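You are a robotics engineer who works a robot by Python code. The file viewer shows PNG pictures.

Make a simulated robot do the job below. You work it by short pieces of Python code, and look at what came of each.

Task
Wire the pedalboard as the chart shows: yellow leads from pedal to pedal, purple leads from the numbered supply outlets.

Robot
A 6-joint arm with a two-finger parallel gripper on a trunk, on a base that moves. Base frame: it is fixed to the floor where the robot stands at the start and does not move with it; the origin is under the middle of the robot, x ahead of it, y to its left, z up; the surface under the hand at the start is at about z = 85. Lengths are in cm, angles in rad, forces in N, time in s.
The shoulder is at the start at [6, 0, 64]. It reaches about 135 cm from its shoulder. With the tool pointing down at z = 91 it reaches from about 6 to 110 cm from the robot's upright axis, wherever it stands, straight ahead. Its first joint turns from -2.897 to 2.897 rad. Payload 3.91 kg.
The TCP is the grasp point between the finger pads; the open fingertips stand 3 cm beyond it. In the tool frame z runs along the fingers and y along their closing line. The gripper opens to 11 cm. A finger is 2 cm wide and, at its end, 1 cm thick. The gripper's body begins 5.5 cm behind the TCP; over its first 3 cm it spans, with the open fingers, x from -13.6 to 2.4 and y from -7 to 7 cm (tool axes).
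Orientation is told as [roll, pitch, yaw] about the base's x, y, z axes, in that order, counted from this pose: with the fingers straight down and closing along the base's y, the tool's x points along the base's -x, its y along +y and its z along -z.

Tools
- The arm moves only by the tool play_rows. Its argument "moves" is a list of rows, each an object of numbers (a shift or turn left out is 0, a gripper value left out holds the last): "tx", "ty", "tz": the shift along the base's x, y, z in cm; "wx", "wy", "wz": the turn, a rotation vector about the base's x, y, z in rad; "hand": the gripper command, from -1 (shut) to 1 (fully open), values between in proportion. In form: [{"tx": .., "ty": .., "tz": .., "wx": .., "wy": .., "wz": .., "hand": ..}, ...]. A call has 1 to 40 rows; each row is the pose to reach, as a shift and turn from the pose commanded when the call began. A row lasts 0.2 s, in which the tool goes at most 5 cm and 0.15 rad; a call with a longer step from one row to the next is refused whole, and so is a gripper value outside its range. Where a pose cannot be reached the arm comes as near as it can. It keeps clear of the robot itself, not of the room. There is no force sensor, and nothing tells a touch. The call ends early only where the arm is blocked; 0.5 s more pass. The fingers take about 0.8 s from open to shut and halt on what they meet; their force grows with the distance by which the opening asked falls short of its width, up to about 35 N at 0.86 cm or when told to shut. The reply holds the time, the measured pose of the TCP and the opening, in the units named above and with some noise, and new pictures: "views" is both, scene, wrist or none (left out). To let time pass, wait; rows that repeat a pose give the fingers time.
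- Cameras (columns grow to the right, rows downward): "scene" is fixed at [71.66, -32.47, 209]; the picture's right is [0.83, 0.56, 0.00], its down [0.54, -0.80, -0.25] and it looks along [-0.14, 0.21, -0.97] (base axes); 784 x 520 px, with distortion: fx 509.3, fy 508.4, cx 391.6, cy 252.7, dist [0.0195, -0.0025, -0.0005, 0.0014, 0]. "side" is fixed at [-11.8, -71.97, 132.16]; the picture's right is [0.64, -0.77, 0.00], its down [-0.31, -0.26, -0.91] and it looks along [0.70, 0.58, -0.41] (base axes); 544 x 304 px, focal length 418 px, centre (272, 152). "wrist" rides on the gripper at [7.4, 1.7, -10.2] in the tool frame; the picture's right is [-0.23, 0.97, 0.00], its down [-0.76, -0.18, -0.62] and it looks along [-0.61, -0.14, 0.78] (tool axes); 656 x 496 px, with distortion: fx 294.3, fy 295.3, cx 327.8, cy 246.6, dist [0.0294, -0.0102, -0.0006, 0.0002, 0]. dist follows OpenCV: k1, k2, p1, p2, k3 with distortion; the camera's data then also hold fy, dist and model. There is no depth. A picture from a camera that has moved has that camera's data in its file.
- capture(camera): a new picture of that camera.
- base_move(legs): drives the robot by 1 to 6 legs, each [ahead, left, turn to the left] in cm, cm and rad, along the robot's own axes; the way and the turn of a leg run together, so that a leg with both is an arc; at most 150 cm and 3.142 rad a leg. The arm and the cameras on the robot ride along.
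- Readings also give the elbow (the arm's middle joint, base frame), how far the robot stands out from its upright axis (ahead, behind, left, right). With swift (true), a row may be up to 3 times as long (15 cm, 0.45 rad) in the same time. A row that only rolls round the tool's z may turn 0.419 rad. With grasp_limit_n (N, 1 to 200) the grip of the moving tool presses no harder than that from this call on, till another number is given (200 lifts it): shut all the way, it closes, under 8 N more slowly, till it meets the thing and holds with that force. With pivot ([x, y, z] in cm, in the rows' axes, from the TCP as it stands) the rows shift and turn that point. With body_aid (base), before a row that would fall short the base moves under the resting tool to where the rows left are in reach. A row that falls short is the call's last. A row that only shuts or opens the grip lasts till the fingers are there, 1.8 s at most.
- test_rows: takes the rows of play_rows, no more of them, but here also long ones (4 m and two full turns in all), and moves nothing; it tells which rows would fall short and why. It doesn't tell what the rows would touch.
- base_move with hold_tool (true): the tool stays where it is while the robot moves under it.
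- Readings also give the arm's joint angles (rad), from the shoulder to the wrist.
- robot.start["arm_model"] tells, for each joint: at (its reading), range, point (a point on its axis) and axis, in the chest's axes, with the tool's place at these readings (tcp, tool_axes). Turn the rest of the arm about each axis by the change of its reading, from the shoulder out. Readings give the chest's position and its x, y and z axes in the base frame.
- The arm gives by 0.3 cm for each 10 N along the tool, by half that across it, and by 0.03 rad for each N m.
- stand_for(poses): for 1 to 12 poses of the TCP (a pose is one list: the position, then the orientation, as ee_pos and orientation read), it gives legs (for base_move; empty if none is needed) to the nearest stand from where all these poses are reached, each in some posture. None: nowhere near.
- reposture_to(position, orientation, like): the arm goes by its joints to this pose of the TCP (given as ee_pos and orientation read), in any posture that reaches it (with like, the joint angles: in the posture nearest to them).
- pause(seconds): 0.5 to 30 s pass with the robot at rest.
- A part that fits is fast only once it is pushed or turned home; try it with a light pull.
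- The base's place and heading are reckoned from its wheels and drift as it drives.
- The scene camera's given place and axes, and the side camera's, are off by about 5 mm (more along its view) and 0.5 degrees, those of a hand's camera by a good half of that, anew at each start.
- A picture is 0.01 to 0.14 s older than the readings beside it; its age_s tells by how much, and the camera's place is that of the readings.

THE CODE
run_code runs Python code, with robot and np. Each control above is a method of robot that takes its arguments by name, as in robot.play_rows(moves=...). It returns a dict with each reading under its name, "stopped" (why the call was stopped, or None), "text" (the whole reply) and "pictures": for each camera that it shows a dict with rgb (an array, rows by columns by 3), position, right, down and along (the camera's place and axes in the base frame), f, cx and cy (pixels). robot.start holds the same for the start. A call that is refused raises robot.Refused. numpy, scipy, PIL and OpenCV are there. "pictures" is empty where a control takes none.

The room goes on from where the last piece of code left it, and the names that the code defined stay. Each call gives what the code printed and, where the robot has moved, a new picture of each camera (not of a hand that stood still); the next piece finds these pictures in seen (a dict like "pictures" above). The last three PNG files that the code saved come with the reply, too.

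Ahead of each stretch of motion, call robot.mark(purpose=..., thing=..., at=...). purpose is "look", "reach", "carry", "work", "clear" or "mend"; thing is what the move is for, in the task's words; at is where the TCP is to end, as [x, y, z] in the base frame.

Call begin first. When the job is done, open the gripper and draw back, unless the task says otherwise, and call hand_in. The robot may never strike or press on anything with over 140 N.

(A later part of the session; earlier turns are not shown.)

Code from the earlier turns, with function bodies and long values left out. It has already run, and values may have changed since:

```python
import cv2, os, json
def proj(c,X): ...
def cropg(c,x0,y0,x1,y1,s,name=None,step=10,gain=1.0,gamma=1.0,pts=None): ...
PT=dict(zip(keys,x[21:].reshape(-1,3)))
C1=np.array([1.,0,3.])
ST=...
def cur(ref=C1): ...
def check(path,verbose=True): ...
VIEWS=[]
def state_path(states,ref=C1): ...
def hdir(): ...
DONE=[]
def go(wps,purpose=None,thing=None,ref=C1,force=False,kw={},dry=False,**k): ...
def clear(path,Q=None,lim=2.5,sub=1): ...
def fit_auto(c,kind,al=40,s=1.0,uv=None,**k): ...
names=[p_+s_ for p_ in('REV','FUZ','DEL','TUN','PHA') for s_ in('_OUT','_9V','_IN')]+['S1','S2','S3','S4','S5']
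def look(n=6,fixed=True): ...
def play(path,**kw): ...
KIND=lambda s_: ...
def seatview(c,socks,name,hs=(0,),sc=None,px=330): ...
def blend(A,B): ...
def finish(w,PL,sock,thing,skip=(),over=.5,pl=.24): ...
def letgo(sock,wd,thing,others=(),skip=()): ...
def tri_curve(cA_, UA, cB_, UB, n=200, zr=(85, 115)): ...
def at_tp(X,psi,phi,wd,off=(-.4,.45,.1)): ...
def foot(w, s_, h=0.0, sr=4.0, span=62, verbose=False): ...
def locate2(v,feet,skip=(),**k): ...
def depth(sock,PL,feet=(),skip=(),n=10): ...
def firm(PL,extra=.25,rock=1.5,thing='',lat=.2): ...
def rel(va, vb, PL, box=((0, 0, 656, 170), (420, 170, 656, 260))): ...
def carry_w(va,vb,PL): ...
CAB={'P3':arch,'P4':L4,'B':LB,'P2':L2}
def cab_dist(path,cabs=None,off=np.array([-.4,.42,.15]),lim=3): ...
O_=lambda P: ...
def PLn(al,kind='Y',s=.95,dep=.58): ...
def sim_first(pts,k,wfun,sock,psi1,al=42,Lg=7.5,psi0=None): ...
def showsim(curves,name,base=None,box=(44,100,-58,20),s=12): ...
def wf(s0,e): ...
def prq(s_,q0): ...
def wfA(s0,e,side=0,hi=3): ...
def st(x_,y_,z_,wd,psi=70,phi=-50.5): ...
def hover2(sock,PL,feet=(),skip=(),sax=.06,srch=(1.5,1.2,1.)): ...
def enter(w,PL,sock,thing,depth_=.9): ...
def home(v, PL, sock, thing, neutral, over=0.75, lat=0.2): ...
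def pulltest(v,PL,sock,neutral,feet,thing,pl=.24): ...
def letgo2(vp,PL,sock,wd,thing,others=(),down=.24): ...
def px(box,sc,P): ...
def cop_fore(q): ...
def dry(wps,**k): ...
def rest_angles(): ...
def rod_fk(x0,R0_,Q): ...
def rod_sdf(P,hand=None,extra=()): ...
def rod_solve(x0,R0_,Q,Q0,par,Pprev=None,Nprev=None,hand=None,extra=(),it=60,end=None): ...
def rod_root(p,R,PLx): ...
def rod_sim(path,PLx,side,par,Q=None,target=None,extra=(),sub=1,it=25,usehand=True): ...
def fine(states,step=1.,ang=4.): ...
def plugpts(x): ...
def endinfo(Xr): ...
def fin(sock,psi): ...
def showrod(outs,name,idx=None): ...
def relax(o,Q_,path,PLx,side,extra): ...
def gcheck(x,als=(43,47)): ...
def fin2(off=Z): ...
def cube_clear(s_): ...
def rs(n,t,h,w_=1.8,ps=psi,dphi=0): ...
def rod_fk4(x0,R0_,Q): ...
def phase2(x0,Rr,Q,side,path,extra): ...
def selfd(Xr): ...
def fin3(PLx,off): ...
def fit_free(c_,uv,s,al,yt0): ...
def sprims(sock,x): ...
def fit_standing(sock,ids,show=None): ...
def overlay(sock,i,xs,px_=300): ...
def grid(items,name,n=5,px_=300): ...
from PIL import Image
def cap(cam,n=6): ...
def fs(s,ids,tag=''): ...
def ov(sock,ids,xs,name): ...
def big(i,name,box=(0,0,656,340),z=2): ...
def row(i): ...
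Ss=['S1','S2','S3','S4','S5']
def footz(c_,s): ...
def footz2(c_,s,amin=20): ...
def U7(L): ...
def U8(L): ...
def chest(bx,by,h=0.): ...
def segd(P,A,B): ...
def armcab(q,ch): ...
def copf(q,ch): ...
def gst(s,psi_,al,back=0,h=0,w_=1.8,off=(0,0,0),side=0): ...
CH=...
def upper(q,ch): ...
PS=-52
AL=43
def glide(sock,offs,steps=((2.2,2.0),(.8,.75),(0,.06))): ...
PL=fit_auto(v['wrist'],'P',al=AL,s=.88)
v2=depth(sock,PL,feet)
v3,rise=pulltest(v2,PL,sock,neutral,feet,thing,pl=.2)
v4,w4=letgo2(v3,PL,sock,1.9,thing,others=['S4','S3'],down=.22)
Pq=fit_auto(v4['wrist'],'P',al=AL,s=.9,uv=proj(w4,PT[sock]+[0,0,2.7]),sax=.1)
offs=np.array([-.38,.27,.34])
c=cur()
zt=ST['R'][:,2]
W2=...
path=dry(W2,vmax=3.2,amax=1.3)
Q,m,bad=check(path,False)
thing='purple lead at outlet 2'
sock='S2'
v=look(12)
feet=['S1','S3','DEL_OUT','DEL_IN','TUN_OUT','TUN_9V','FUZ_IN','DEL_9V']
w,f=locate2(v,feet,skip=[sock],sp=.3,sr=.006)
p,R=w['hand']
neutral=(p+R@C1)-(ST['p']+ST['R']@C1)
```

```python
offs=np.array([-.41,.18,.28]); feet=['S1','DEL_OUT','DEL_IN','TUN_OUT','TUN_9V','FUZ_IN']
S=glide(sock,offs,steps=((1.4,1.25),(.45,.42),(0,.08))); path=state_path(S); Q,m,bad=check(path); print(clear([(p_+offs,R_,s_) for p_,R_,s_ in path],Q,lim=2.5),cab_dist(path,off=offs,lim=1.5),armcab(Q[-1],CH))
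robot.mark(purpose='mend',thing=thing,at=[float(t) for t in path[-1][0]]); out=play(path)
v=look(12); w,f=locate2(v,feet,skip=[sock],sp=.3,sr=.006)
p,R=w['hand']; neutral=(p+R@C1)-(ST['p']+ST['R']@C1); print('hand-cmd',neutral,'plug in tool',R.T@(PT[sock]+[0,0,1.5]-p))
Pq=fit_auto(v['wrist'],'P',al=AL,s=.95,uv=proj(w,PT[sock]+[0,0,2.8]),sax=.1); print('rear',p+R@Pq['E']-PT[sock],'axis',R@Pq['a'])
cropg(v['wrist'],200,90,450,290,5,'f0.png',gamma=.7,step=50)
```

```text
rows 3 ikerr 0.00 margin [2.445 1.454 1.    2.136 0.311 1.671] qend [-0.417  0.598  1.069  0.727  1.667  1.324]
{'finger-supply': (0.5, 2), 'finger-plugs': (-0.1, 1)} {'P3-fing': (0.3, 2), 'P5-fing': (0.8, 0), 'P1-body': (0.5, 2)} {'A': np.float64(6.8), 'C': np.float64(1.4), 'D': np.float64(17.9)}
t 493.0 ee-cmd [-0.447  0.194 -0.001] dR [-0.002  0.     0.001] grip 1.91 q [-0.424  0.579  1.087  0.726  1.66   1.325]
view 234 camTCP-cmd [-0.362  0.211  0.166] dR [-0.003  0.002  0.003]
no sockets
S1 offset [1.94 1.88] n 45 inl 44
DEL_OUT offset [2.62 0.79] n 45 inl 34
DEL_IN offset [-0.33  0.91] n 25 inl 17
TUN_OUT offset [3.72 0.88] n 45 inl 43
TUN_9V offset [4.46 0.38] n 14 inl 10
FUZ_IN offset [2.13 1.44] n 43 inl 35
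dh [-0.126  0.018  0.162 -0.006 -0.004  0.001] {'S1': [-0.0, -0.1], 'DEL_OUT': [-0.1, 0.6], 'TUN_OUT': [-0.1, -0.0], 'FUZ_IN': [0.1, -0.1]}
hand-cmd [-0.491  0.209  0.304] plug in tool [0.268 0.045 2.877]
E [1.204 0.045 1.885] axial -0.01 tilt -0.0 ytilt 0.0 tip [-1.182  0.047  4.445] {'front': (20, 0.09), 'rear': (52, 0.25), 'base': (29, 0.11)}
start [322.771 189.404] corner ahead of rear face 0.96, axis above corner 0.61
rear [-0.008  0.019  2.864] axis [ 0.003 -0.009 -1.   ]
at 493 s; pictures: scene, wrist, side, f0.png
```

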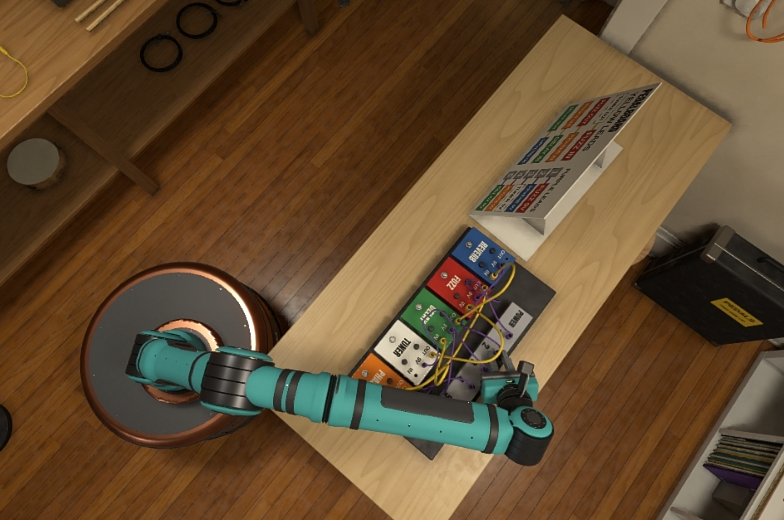

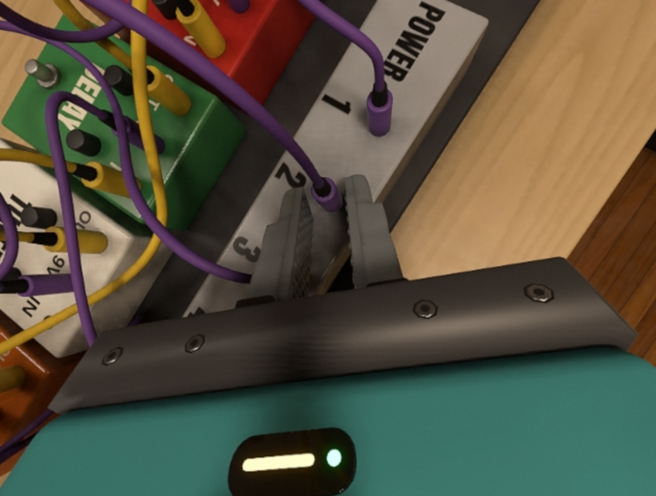

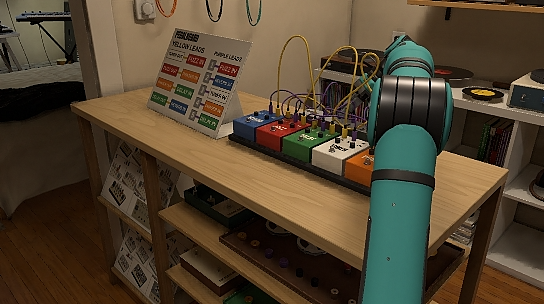

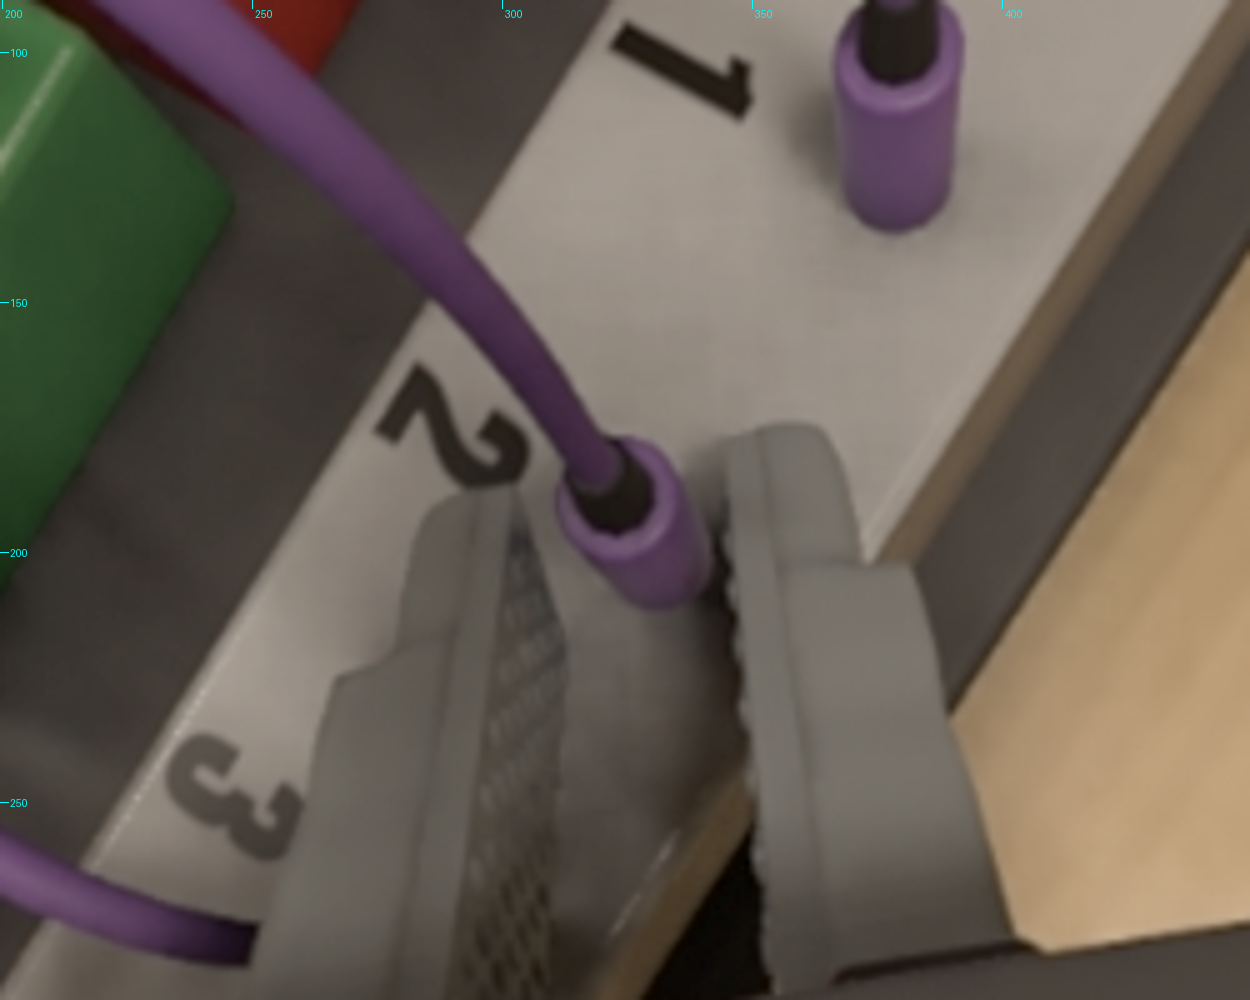

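```python
vA=v; PL=dict(Pq); PL['E']=Pq['E']*[1,0,1]
c=cur(); hb=hdir(); rt=ST['R'][:,1].copy(); c[5]=0; S=[c.copy()]
for k,dz in ((.45,.45),(1.,.92)):
    s=c.copy(); s[2]-=dz; s[:3]+=rt*.045-hb*(.14*k); S.append(s)
path=state_path(S)
robot.mark(purpose='work',thing=thing+', press home',at=[float(t) for t in path[-1][0]]); out=play(path)
feet=['S1','DEL_OUT','TUN_OUT','FUZ_IN']
v2=depth(sock,PL,feet); d=rel(vA,v2,PL); print(v2['P']['E'],PL['E'],v2['P']['a'],PL['a'])
```

```text
t 494.3 ee-cmd [-0.376  0.206  0.749] dR [0.004 0.002 0.003] grip 1.04 q [-0.422  0.583  1.091  0.735  1.658  1.319]
view 235 camTCP-cmd [-0.229 -0.051  0.883] dR [0.005 0.004 0.003]
n 4 face [-0.01 -0.02  0.01] refit rear 2.65 axis [0.026 0.002] low 0.39 hand-cmd [-0.41  0.07  1.08]
moved [ 0.024  0.013 -0.133] turned [ 0.009  0.002 -0.001] pts 55 med err 0.05
[1.17  0.005 1.939] [1.204 0.    1.885] [-0.692  0.022  0.721] [-0.682  0.     0.732]
at 494 s; pictures: scene, wrist, side
```

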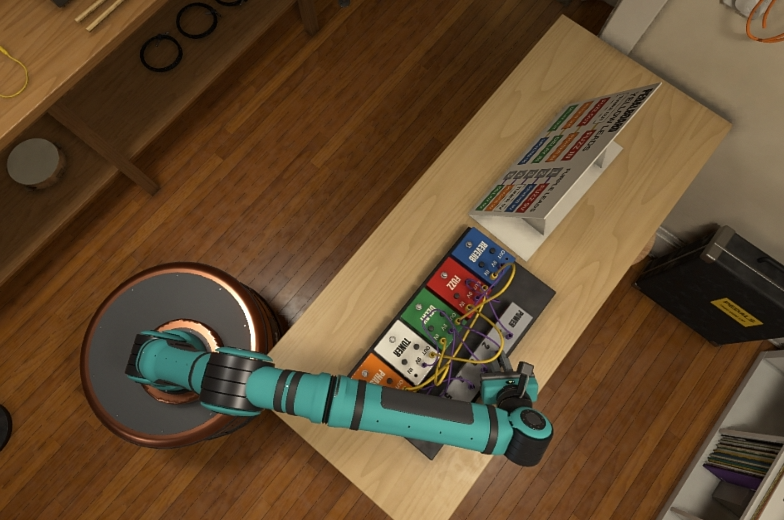

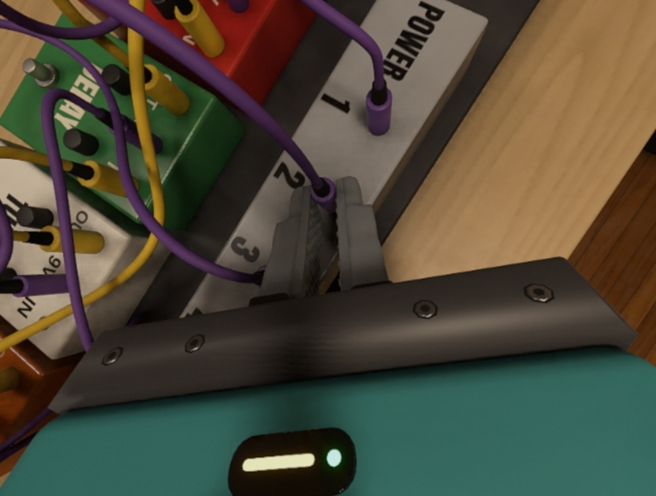

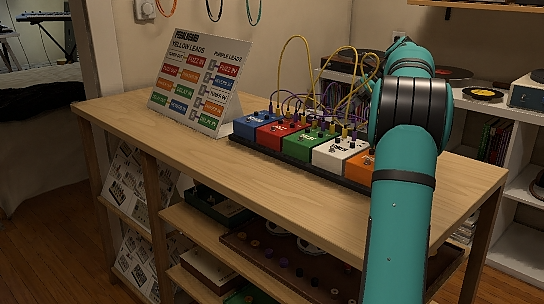

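```python
v3,rise=pulltest(v2,PL,sock,neutral,feet,thing,pl=.2); print(v3['P']['E'],v3['P']['a'])
```

```text
t 495.0 ee-cmd [-0.354  0.334 -0.073] dR [-0.007  0.005  0.005] grip 1.04 q [-0.424  0.583  1.082  0.723  1.667  1.326]
view 236 camTCP-cmd [-0.429  0.243 -0.096] dR [-0.009  0.006  0.006]
n 4 face [-0.01  0.01 -0.01] refit rear 2.63 axis [ 0.02  -0.017] low 0.38 hand-cmd [-0.52  0.23  0.08]
moved [ 0.003  0.006 -0.003] turned [-0.013  0.002  0.003] pts 61 med err 0.05
pull 0.22 rise -0.003
[1.174 0.005 1.935] [-0.693  0.017  0.721]
at 495 s; pictures: scene, wrist, side
```

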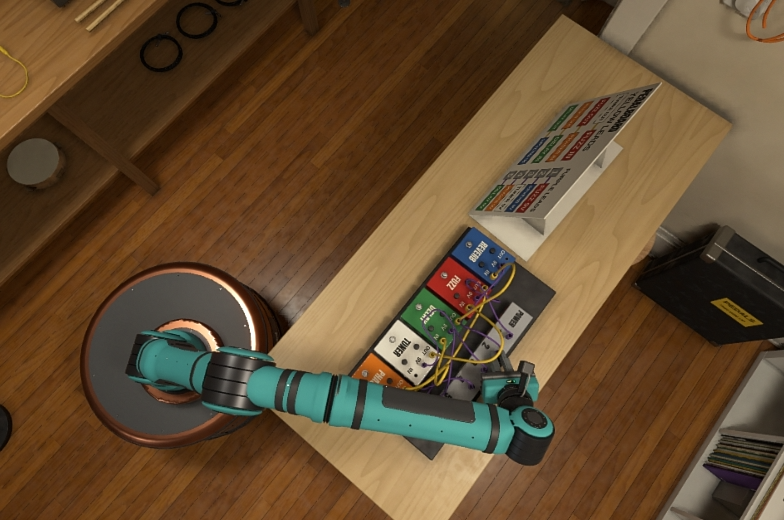

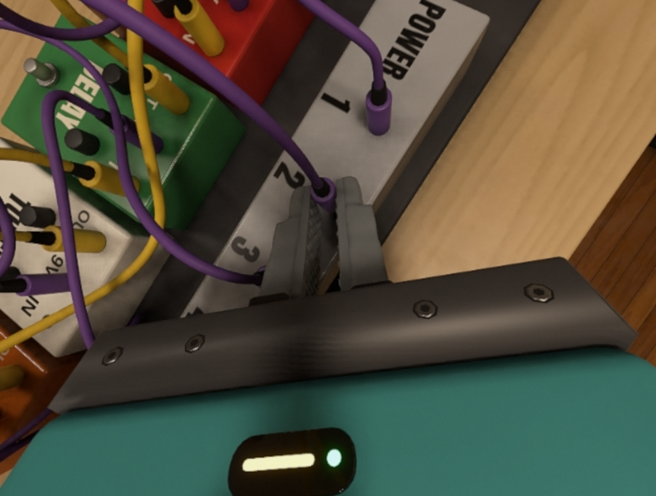

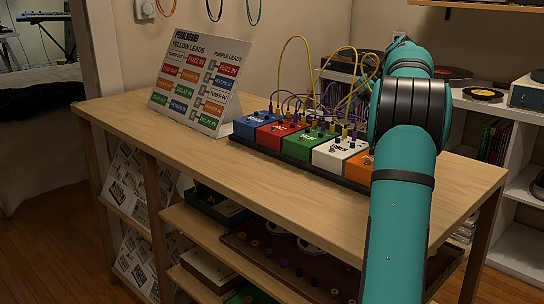

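```python
v4,w4=letgo2(v3,PL,sock,1.65,thing,others=['S1'],down=.22)
p,R=w4['hand']; print('hand-cmd',(p+R@C1)-(ST['p']+ST['R']@C1),'plug in tool',R.T@(PT[sock]+[0,0,1.5]-p))
Pq=fit_auto(v4['wrist'],'P',al=AL,s=.9,uv=proj(w4,PT[sock]+[0,0,2.7]),sax=.1); print('rear',p+R@Pq['E']-PT[sock],'axis',R@Pq['a'])
c=cur(); zt=ST['R'][:,2]; yt=ST['R'][:,1]
W3=[np.r_[c[:3]-zt*2.6,c[3:]],np.r_[c[:3]-zt*6.5+yt*.3,c[3:]],np.array([93.,-26,102.5,-57,49,4.]),np.array([89.,-42,105,-68,66,11.])]
path=dry(W3,wmax=.14,amax=1.2); Q,m,bad=check(path,False)
for (p,R,s),q in zip(path,Q): print(np.round(s,1),min(armcab(q,CH).values()),cab_dist([(p,R,s)],lim=2.0,off=offs))
```

```text
t 495.7 ee-cmd [-0.234  0.284  0.097] dR [-0.001  0.01   0.005] grip 1.67 q [-0.422  0.585  1.082  0.73   1.67   1.326]
view 237 camTCP-cmd [-0.223  0.164  0.075] dR [-0.002  0.01   0.005]
moved [ 0.06   0.004 -0.002] turned [0.004 0.005 0.   ] pts 58 med err 0.04
hand-cmd [-0.448  0.251  0.296] plug in tool [ 0.408 -0.061  2.764]
E [ 1.242 -0.039  1.936] axial -0.04 tilt 0.7 ytilt 0.1 tip [-1.175 -0.031  4.467] {'front': (17, 0.08), 'rear': (46, 0.22), 'base': (29, 0.09)}
start [319.833 188.802] corner ahead of rear face 0.94, axis above corner 0.56
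rear [-0.001  0.062  2.673] axis [ 0.001 -0.019 -1.   ]
rows 12 ikerr 0.00 margin [2.453 1.421 0.85  1.772 0.163 1.616] qend [-0.023  0.42   1.283  1.09   1.841  1.295]
{'finger-supply': (0.9, 0), 'finger-plugs': (0.3, 0), 'upper-table': (1.7, 3)}
cop-fore 6.0 {'P3-fing': (0.4, 0), 'P2-body': (2.9, 0), 'P5-fing': (1.1, 0), 'P1-body': (1.3, 0)}
[ 88.4 -14.3  93.9 -52.   43.    1.6] 2.0 {'P3-fing': (0.5, 0), 'P5-fing': (0.9, 0), 'P1-body': (1.5, 0)}
[ 89.3 -15.4  95.4 -52.   43.    1.6] 3.3 {'P3-fing': (1.8, 0), 'P5-fing': (1.0, 0)}
[ 90.9 -17.   97.8 -52.   43.    1.6] 5.1 {}
[ 92.  -19.7  99.8 -52.9  44.1   2.1] 7.9 {}
[ 92.7 -22.8 101.4 -54.9  46.4   3. ] 11.1 {}
[ 93.  -26.1 102.5 -57.1  49.1   4. ] 14.4 {}
[ 92.8 -29.5 103.4 -59.2  52.1   5.2] 17.7 {}
[ 92.3 -32.9 104.1 -61.5  55.4   6.6] 21.0 {}
[ 91.4 -36.2 104.6 -63.8  59.    8.1] 24.2 {}
[ 90.3 -39.2 104.9 -65.9  62.5   9.5] 27.0 {}
[ 89.5 -41.1 105.  -67.3  64.8  10.5] 28.5 {}
[ 89. -42. 105. -68.  66.  11.] 29.2 {}
at 496 s; pictures: scene, wrist, side, a.png
```

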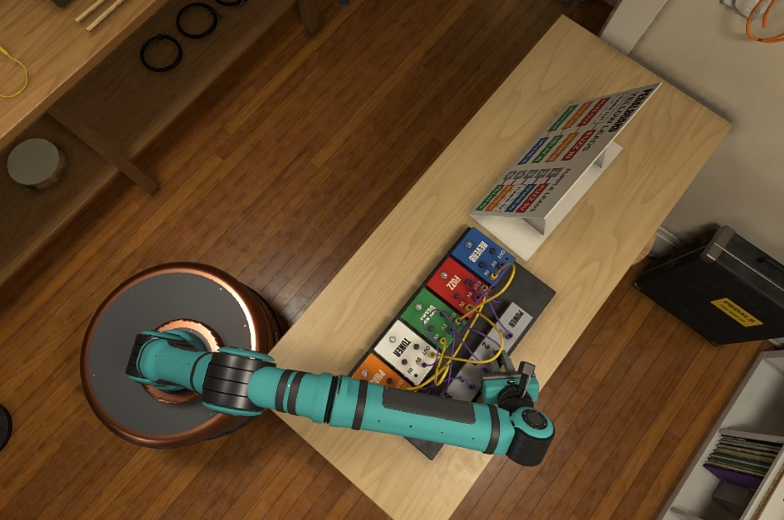

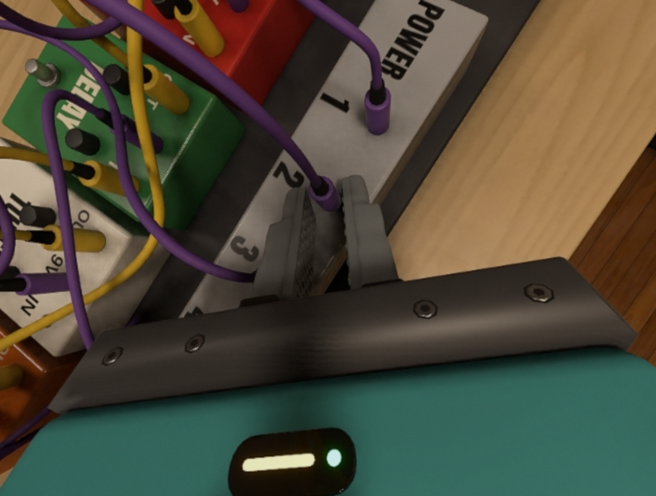

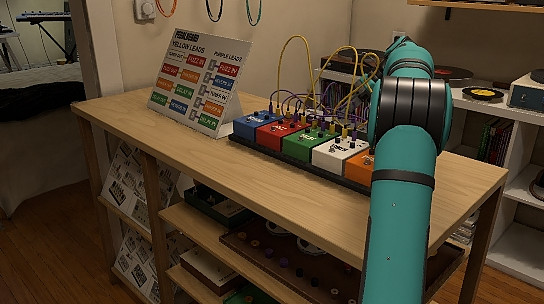

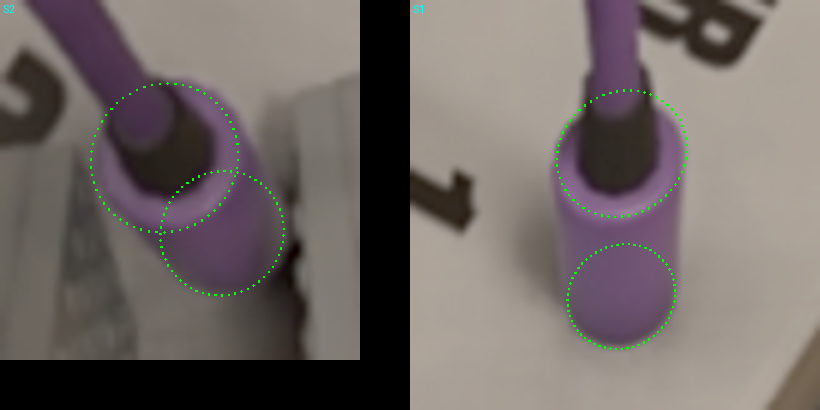

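```python
W3=[np.r_[c[:3]-zt*2.6,c[3:]],np.r_[c[:3]-zt*5.6+yt*.2,c[3:]],np.array([91.6,-26,102.3,-57.5,49,4.]),np.array([88.5,-43,105,-69,66,11.])]
path=dry(W3,wmax=.14,amax=1.2)
out=go(W3,'clear',thing,wmax=.14,amax=1.2)
v=look(16)
w,f=locate2(v,['S1','S3','S4','TUN_OUT','TUN_9V','PHA_IN','DEL_IN','DEL_OUT','FUZ_IN'],sp=.4,sr=.008)
for s in names:
    if s in DONE:
        r_=footz2(w,s); print(s,None if r_ is None else r_.round(2))
cropg(w,0,0,656,340,2,'f0.png',gamma=.7,step=0)
cropg(v['scene'],330,215,565,465,5,'f1.png',gamma=.8,step=0)
seatview(w,Ss+['PHA_IN','PHA_9V','PHA_OUT','TUN_9V','TUN_OUT','DEL_IN','DEL_9V'],'f2.png',px=300)
```

```text
rows 12 ikerr 0.00 margin [2.454 1.431 0.895 1.773 0.173 1.627] qend [-0.01   0.403  1.307  1.089  1.834  1.29 ]
{'finger-supply': (0.9, 0), 'finger-plugs': (0.3, 0), 'upper-table': (2.1, 2)}
cop-fore 6.1 {'P3-fing': (0.4, 0), 'P2-body': (2.9, 0), 'P5-fing': (1.1, 0), 'P1-body': (1.3, 0), 'P1-fing': (3.0, 3)}
rows 12 ikerr 0.00 margin [2.454 1.431 0.895 1.773 0.173 1.627] qend [-0.01   0.403  1.307  1.089  1.834  1.29 ]
{'finger-supply': (0.9, 0), 'finger-plugs': (0.3, 0), 'upper-table': (2.1, 2)}
t 498.6 ee-cmd [-0.426  0.328  0.063] dR [ 0.003  0.01  -0.002] grip 10.99 q [-0.014  0.386  1.326  1.093  1.831  1.295]
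view 238 camTCP-cmd [-0.376  0.242  0.183] dR [ 0.002  0.01  -0.001]
no sockets
S1 offset [ 0.65 -0.95] n 43 inl 33
S3 offset [ 0.5  -0.42] n 45 inl 45
S4 offset [ 0.52 -0.46] n 45 inl 45
TUN_OUT offset [ 0.59 -0.35] n 45 inl 45
TUN_9V offset [ 0.3  -0.37] n 45 inl 45
PHA_IN offset [0.87 0.17] n 43 inl 35
DEL_IN offset [ 0.46 -0.08] n 45 inl 29
DEL_OUT offset [ 0.58 -0.48] n 34 inl 24
FUZ_IN offset [-1.27 -3.34] n 26 inl 22
dh [-0.017  0.031  0.067 -0.004  0.002  0.001] {'S1': [-0.1, 0.0], 'S3': [0.1, -0.1], 'S4': [0.0, 0.1], 'TUN_OUT': [-0.1, 0.1], 'TUN_9V': [0.2, 0.2], 'PHA_IN': [-0.1, -0.1], 'DEL_IN': [-0.0, -0.3], 'DEL_OUT': [-0.2, -0.1], 'FUZ_IN': [1.7, 2.7]}
REV_9V None
REV_IN None
FUZ_OUT [ 0.52 -0.21]
FUZ_9V [-0.02 -0.02]
FUZ_IN [0.4 0.2]
DEL_OUT [-0.01 -0.03]
DEL_9V [ 0.01 -0.11]
DEL_IN [-0.03  0.01]
TUN_OUT [ 0.01 -0.02]
TUN_9V [0.04 0.01]
PHA_OUT None
PHA_9V None
PHA_IN None
S1 [ 0.01 -0.01]
S2 [-0.   -0.02]
S3 [-0.01  0.  ]
S4 [0.01 0.  ]
S5 [-0.02  0.01]
at 499 s; pictures: scene, wrist, side, f0.png, f1.png, f2.png
```

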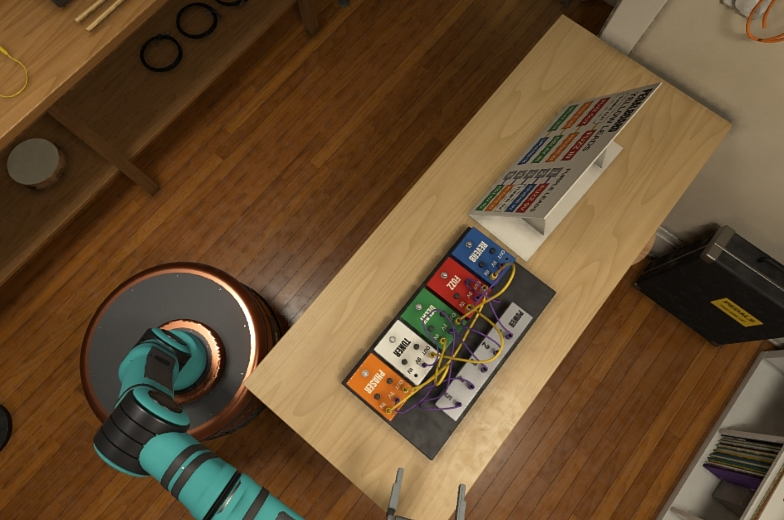

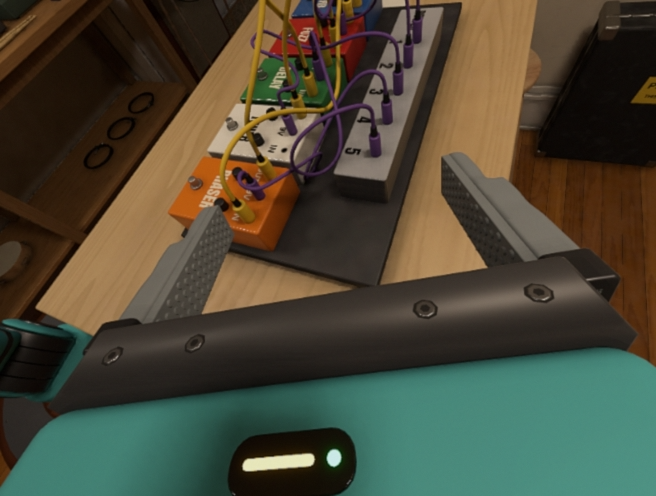

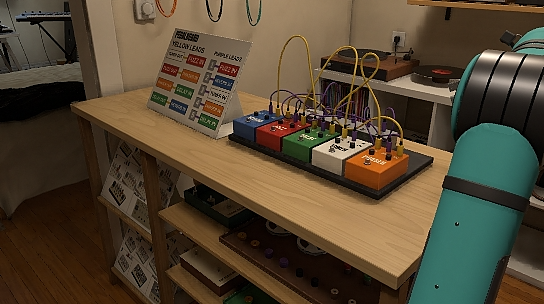

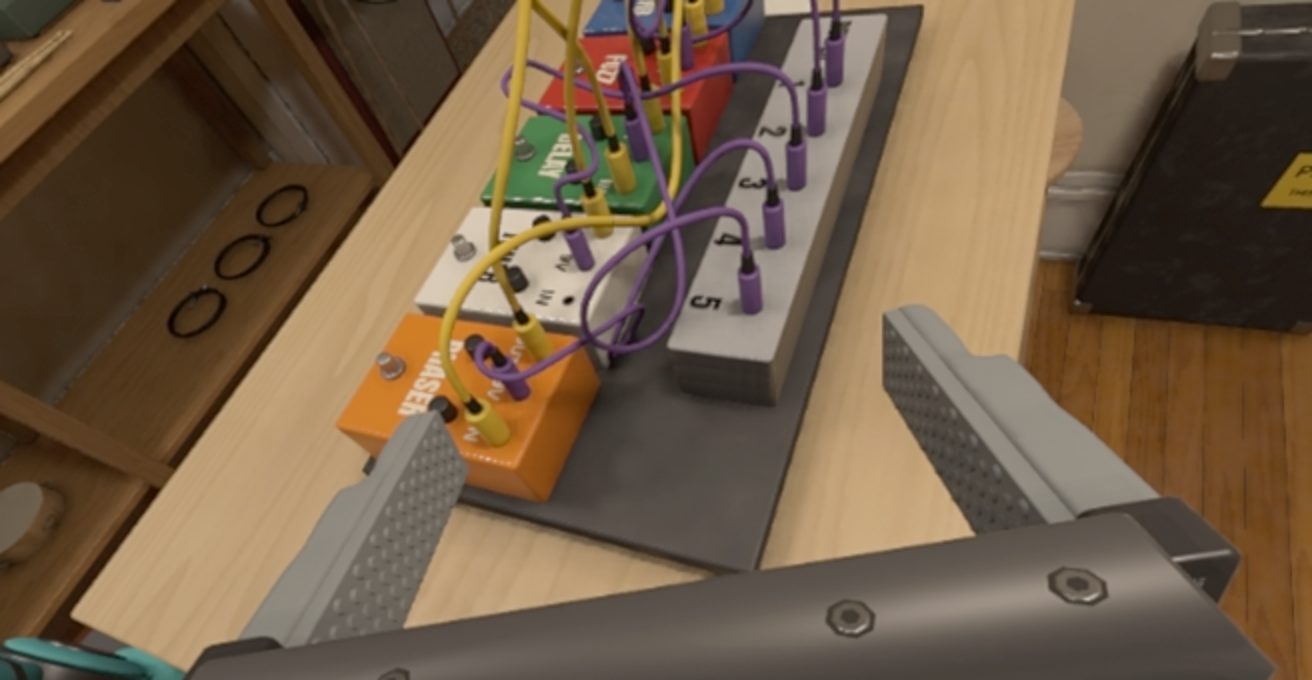

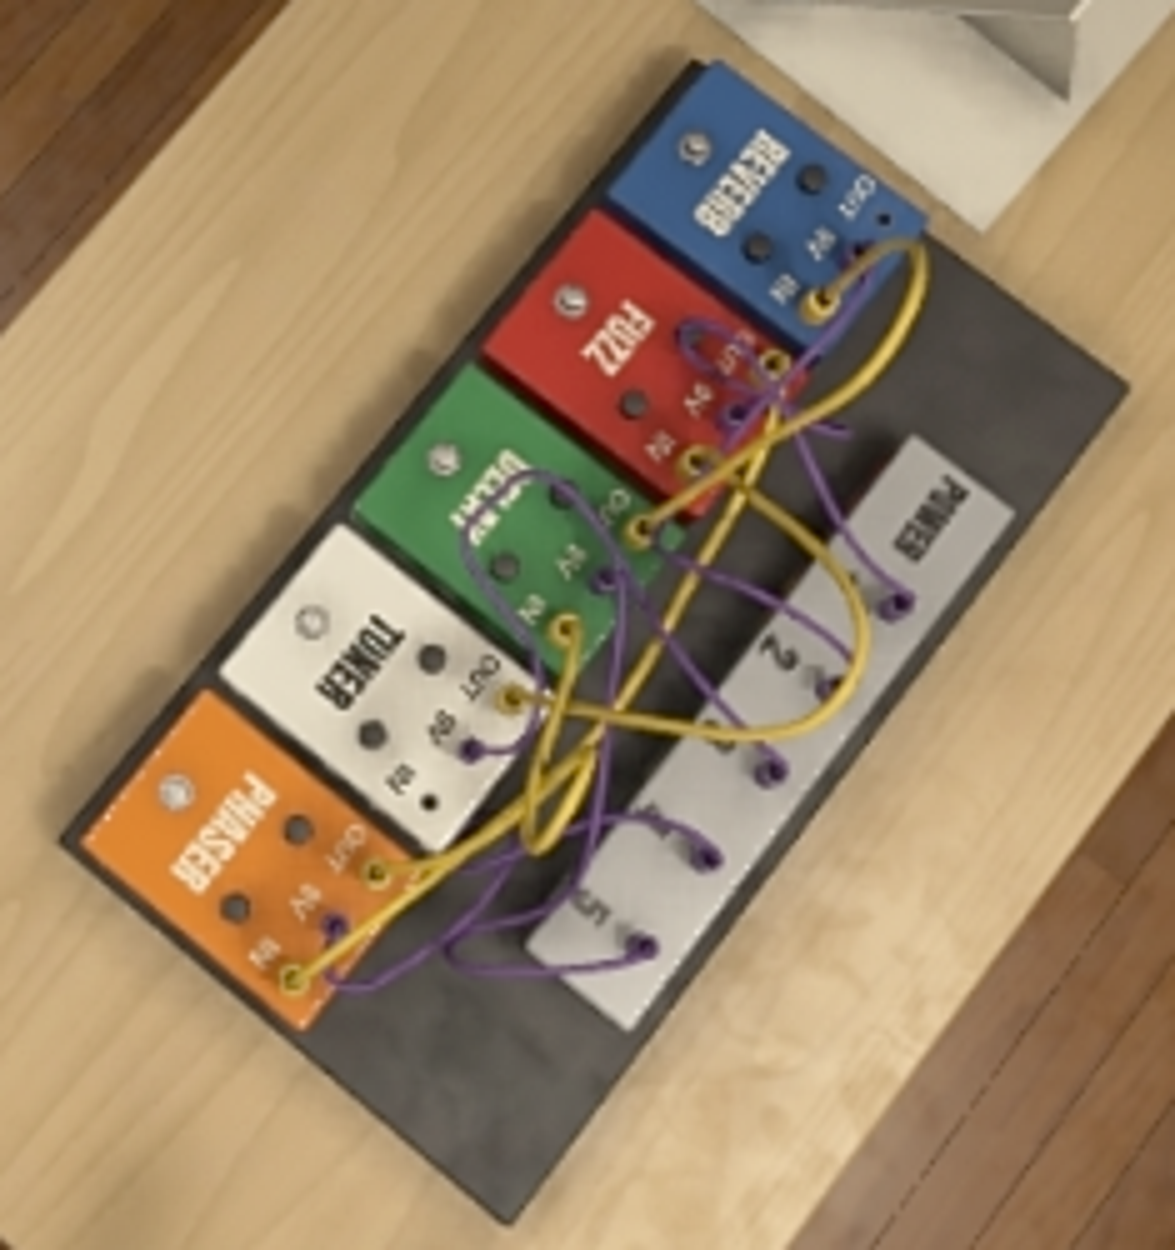

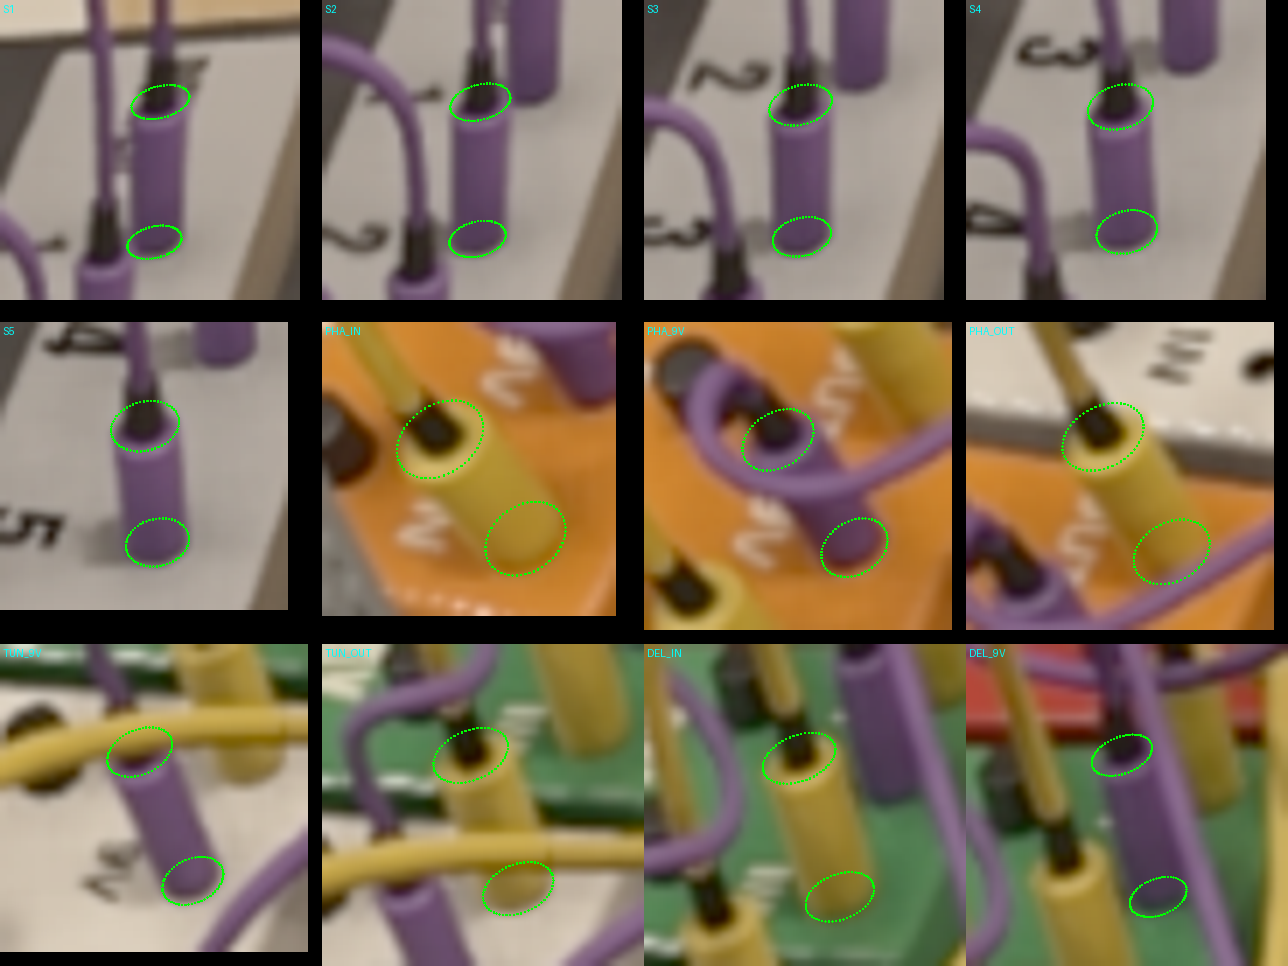

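```python
print(cur())
sd=cap('side',16); old=VIEWS[223]['side']
a=cropg(old,255,85,425,165,8,gamma=.7,step=0); b=cropg(sd,255,85,425,165,8,gamma=.7,step=0)
I=Image.new('RGB',(a.width,a.height*2)); I.paste(a,(0,0)); I.paste(b,(0,a.height)); I.save('f0.png')
cropg(sd,140,30,262,145,9,gamma=.7,step=0).save('f1.png')
seatview(VIEWS[234]['w'],['FUZ_IN','DEL_OUT'],'t.png',px=300)
o1=Image.open('t.png').copy(); seatview(w,['FUZ_IN','FUZ_OUT','FUZ_9V'],'t.png',px=300); o2=Image.open('t.png').copy()
I=Image.new('RGB',(max(o1.width,o2.width),o1.height+o2.height)); I.paste(o1,(0,0)); I.paste(o2,(0,o1.height)); I.save('f2.png')
# vertical shift of each plug top between the side view taken when all pedal plugs were measured seated, and now
ga=cv2.cvtColor(old['rgb'].astype(np.uint8),cv2.COLOR_RGB2GRAY); gb=cv2.cvtColor(sd['rgb'].astype(np.uint8),cv2.COLOR_RGB2GRAY)
ks=[k for k in names if k in DONE]; P0=proj(old,np.array([PT[k]+[0,0,2.7] for k in ks])).astype(np.float32)[:,None]
P1,st,er=cv2.calcOpticalFlowPyrLK(ga,gb,P0,None,winSize=(9,11),maxLevel=0)
for k,d in zip(ks,(P1-P0)[:,0]): print(k,'rise cm %.2f'%(-d[1]*((PT[k]-old['position'])@old['along'])/418/.91))
```

```text
[ 88.5 -43.  105.  -69.   66.   11. ]
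REV_9V rise cm 0.00
REV_IN rise cm 0.00
FUZ_OUT rise cm -0.00
FUZ_9V rise cm 0.01
FUZ_IN rise cm 0.01
DEL_OUT rise cm -0.02
DEL_9V rise cm -0.00
DEL_IN rise cm 0.01
TUN_OUT rise cm 0.00
TUN_9V rise cm -0.00
PHA_OUT rise cm 0.00
PHA_9V rise cm -0.01
PHA_IN rise cm 0.00
S1 rise cm -0.01
S2 rise cm 0.04
S3 rise cm 0.03
S4 rise cm 0.00
S5 rise cm -0.03
at 499 s; pictures: f1.png, t.png, f2.png
```

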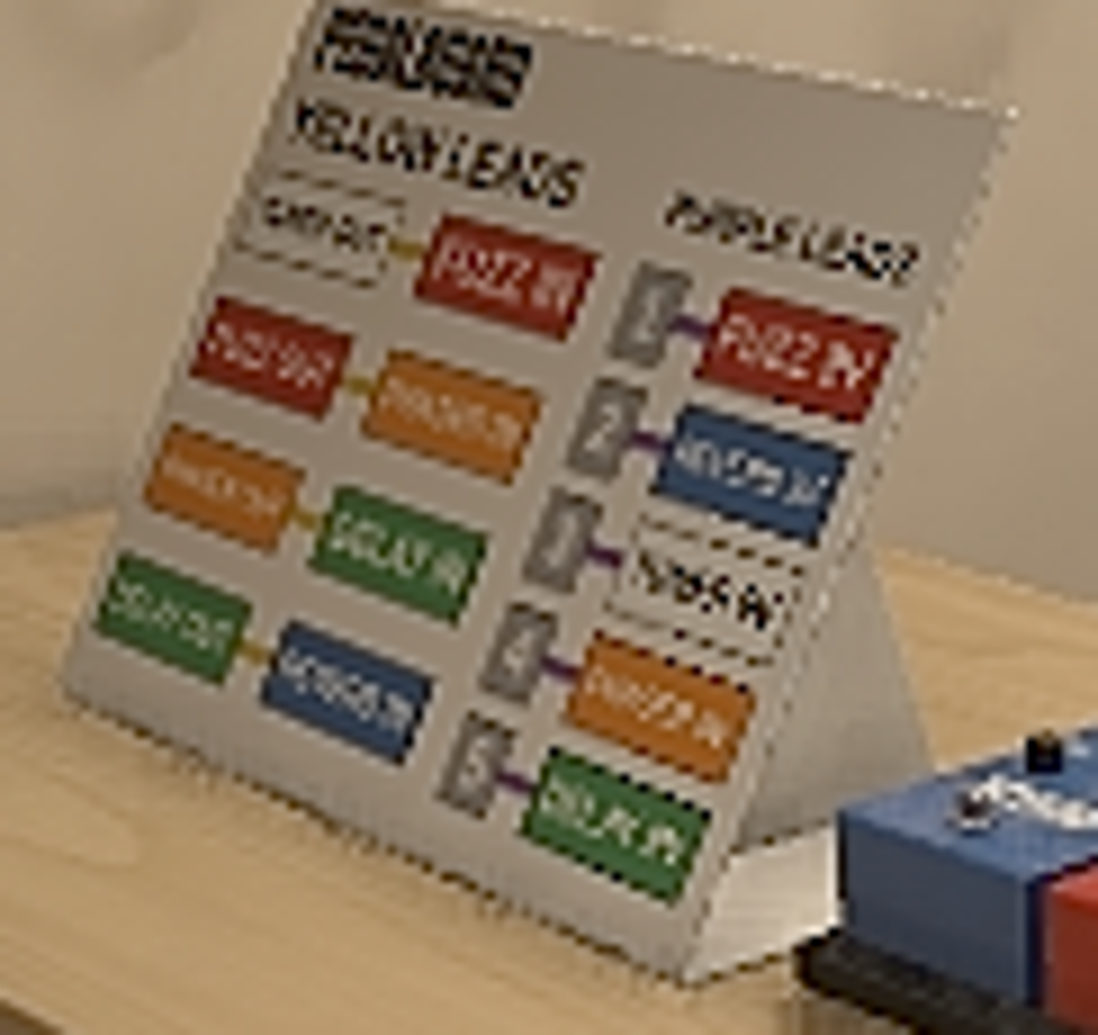

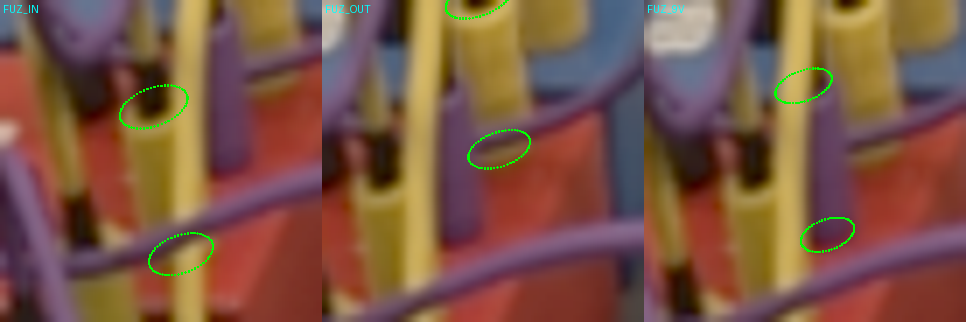

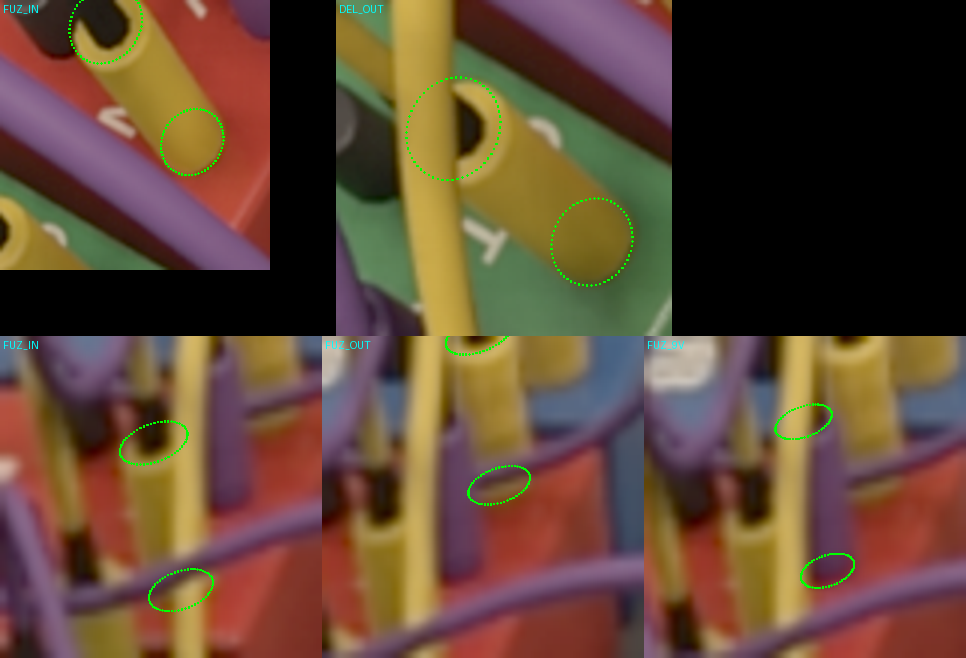

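Request:
hand_in()

```text
Handed in.
```

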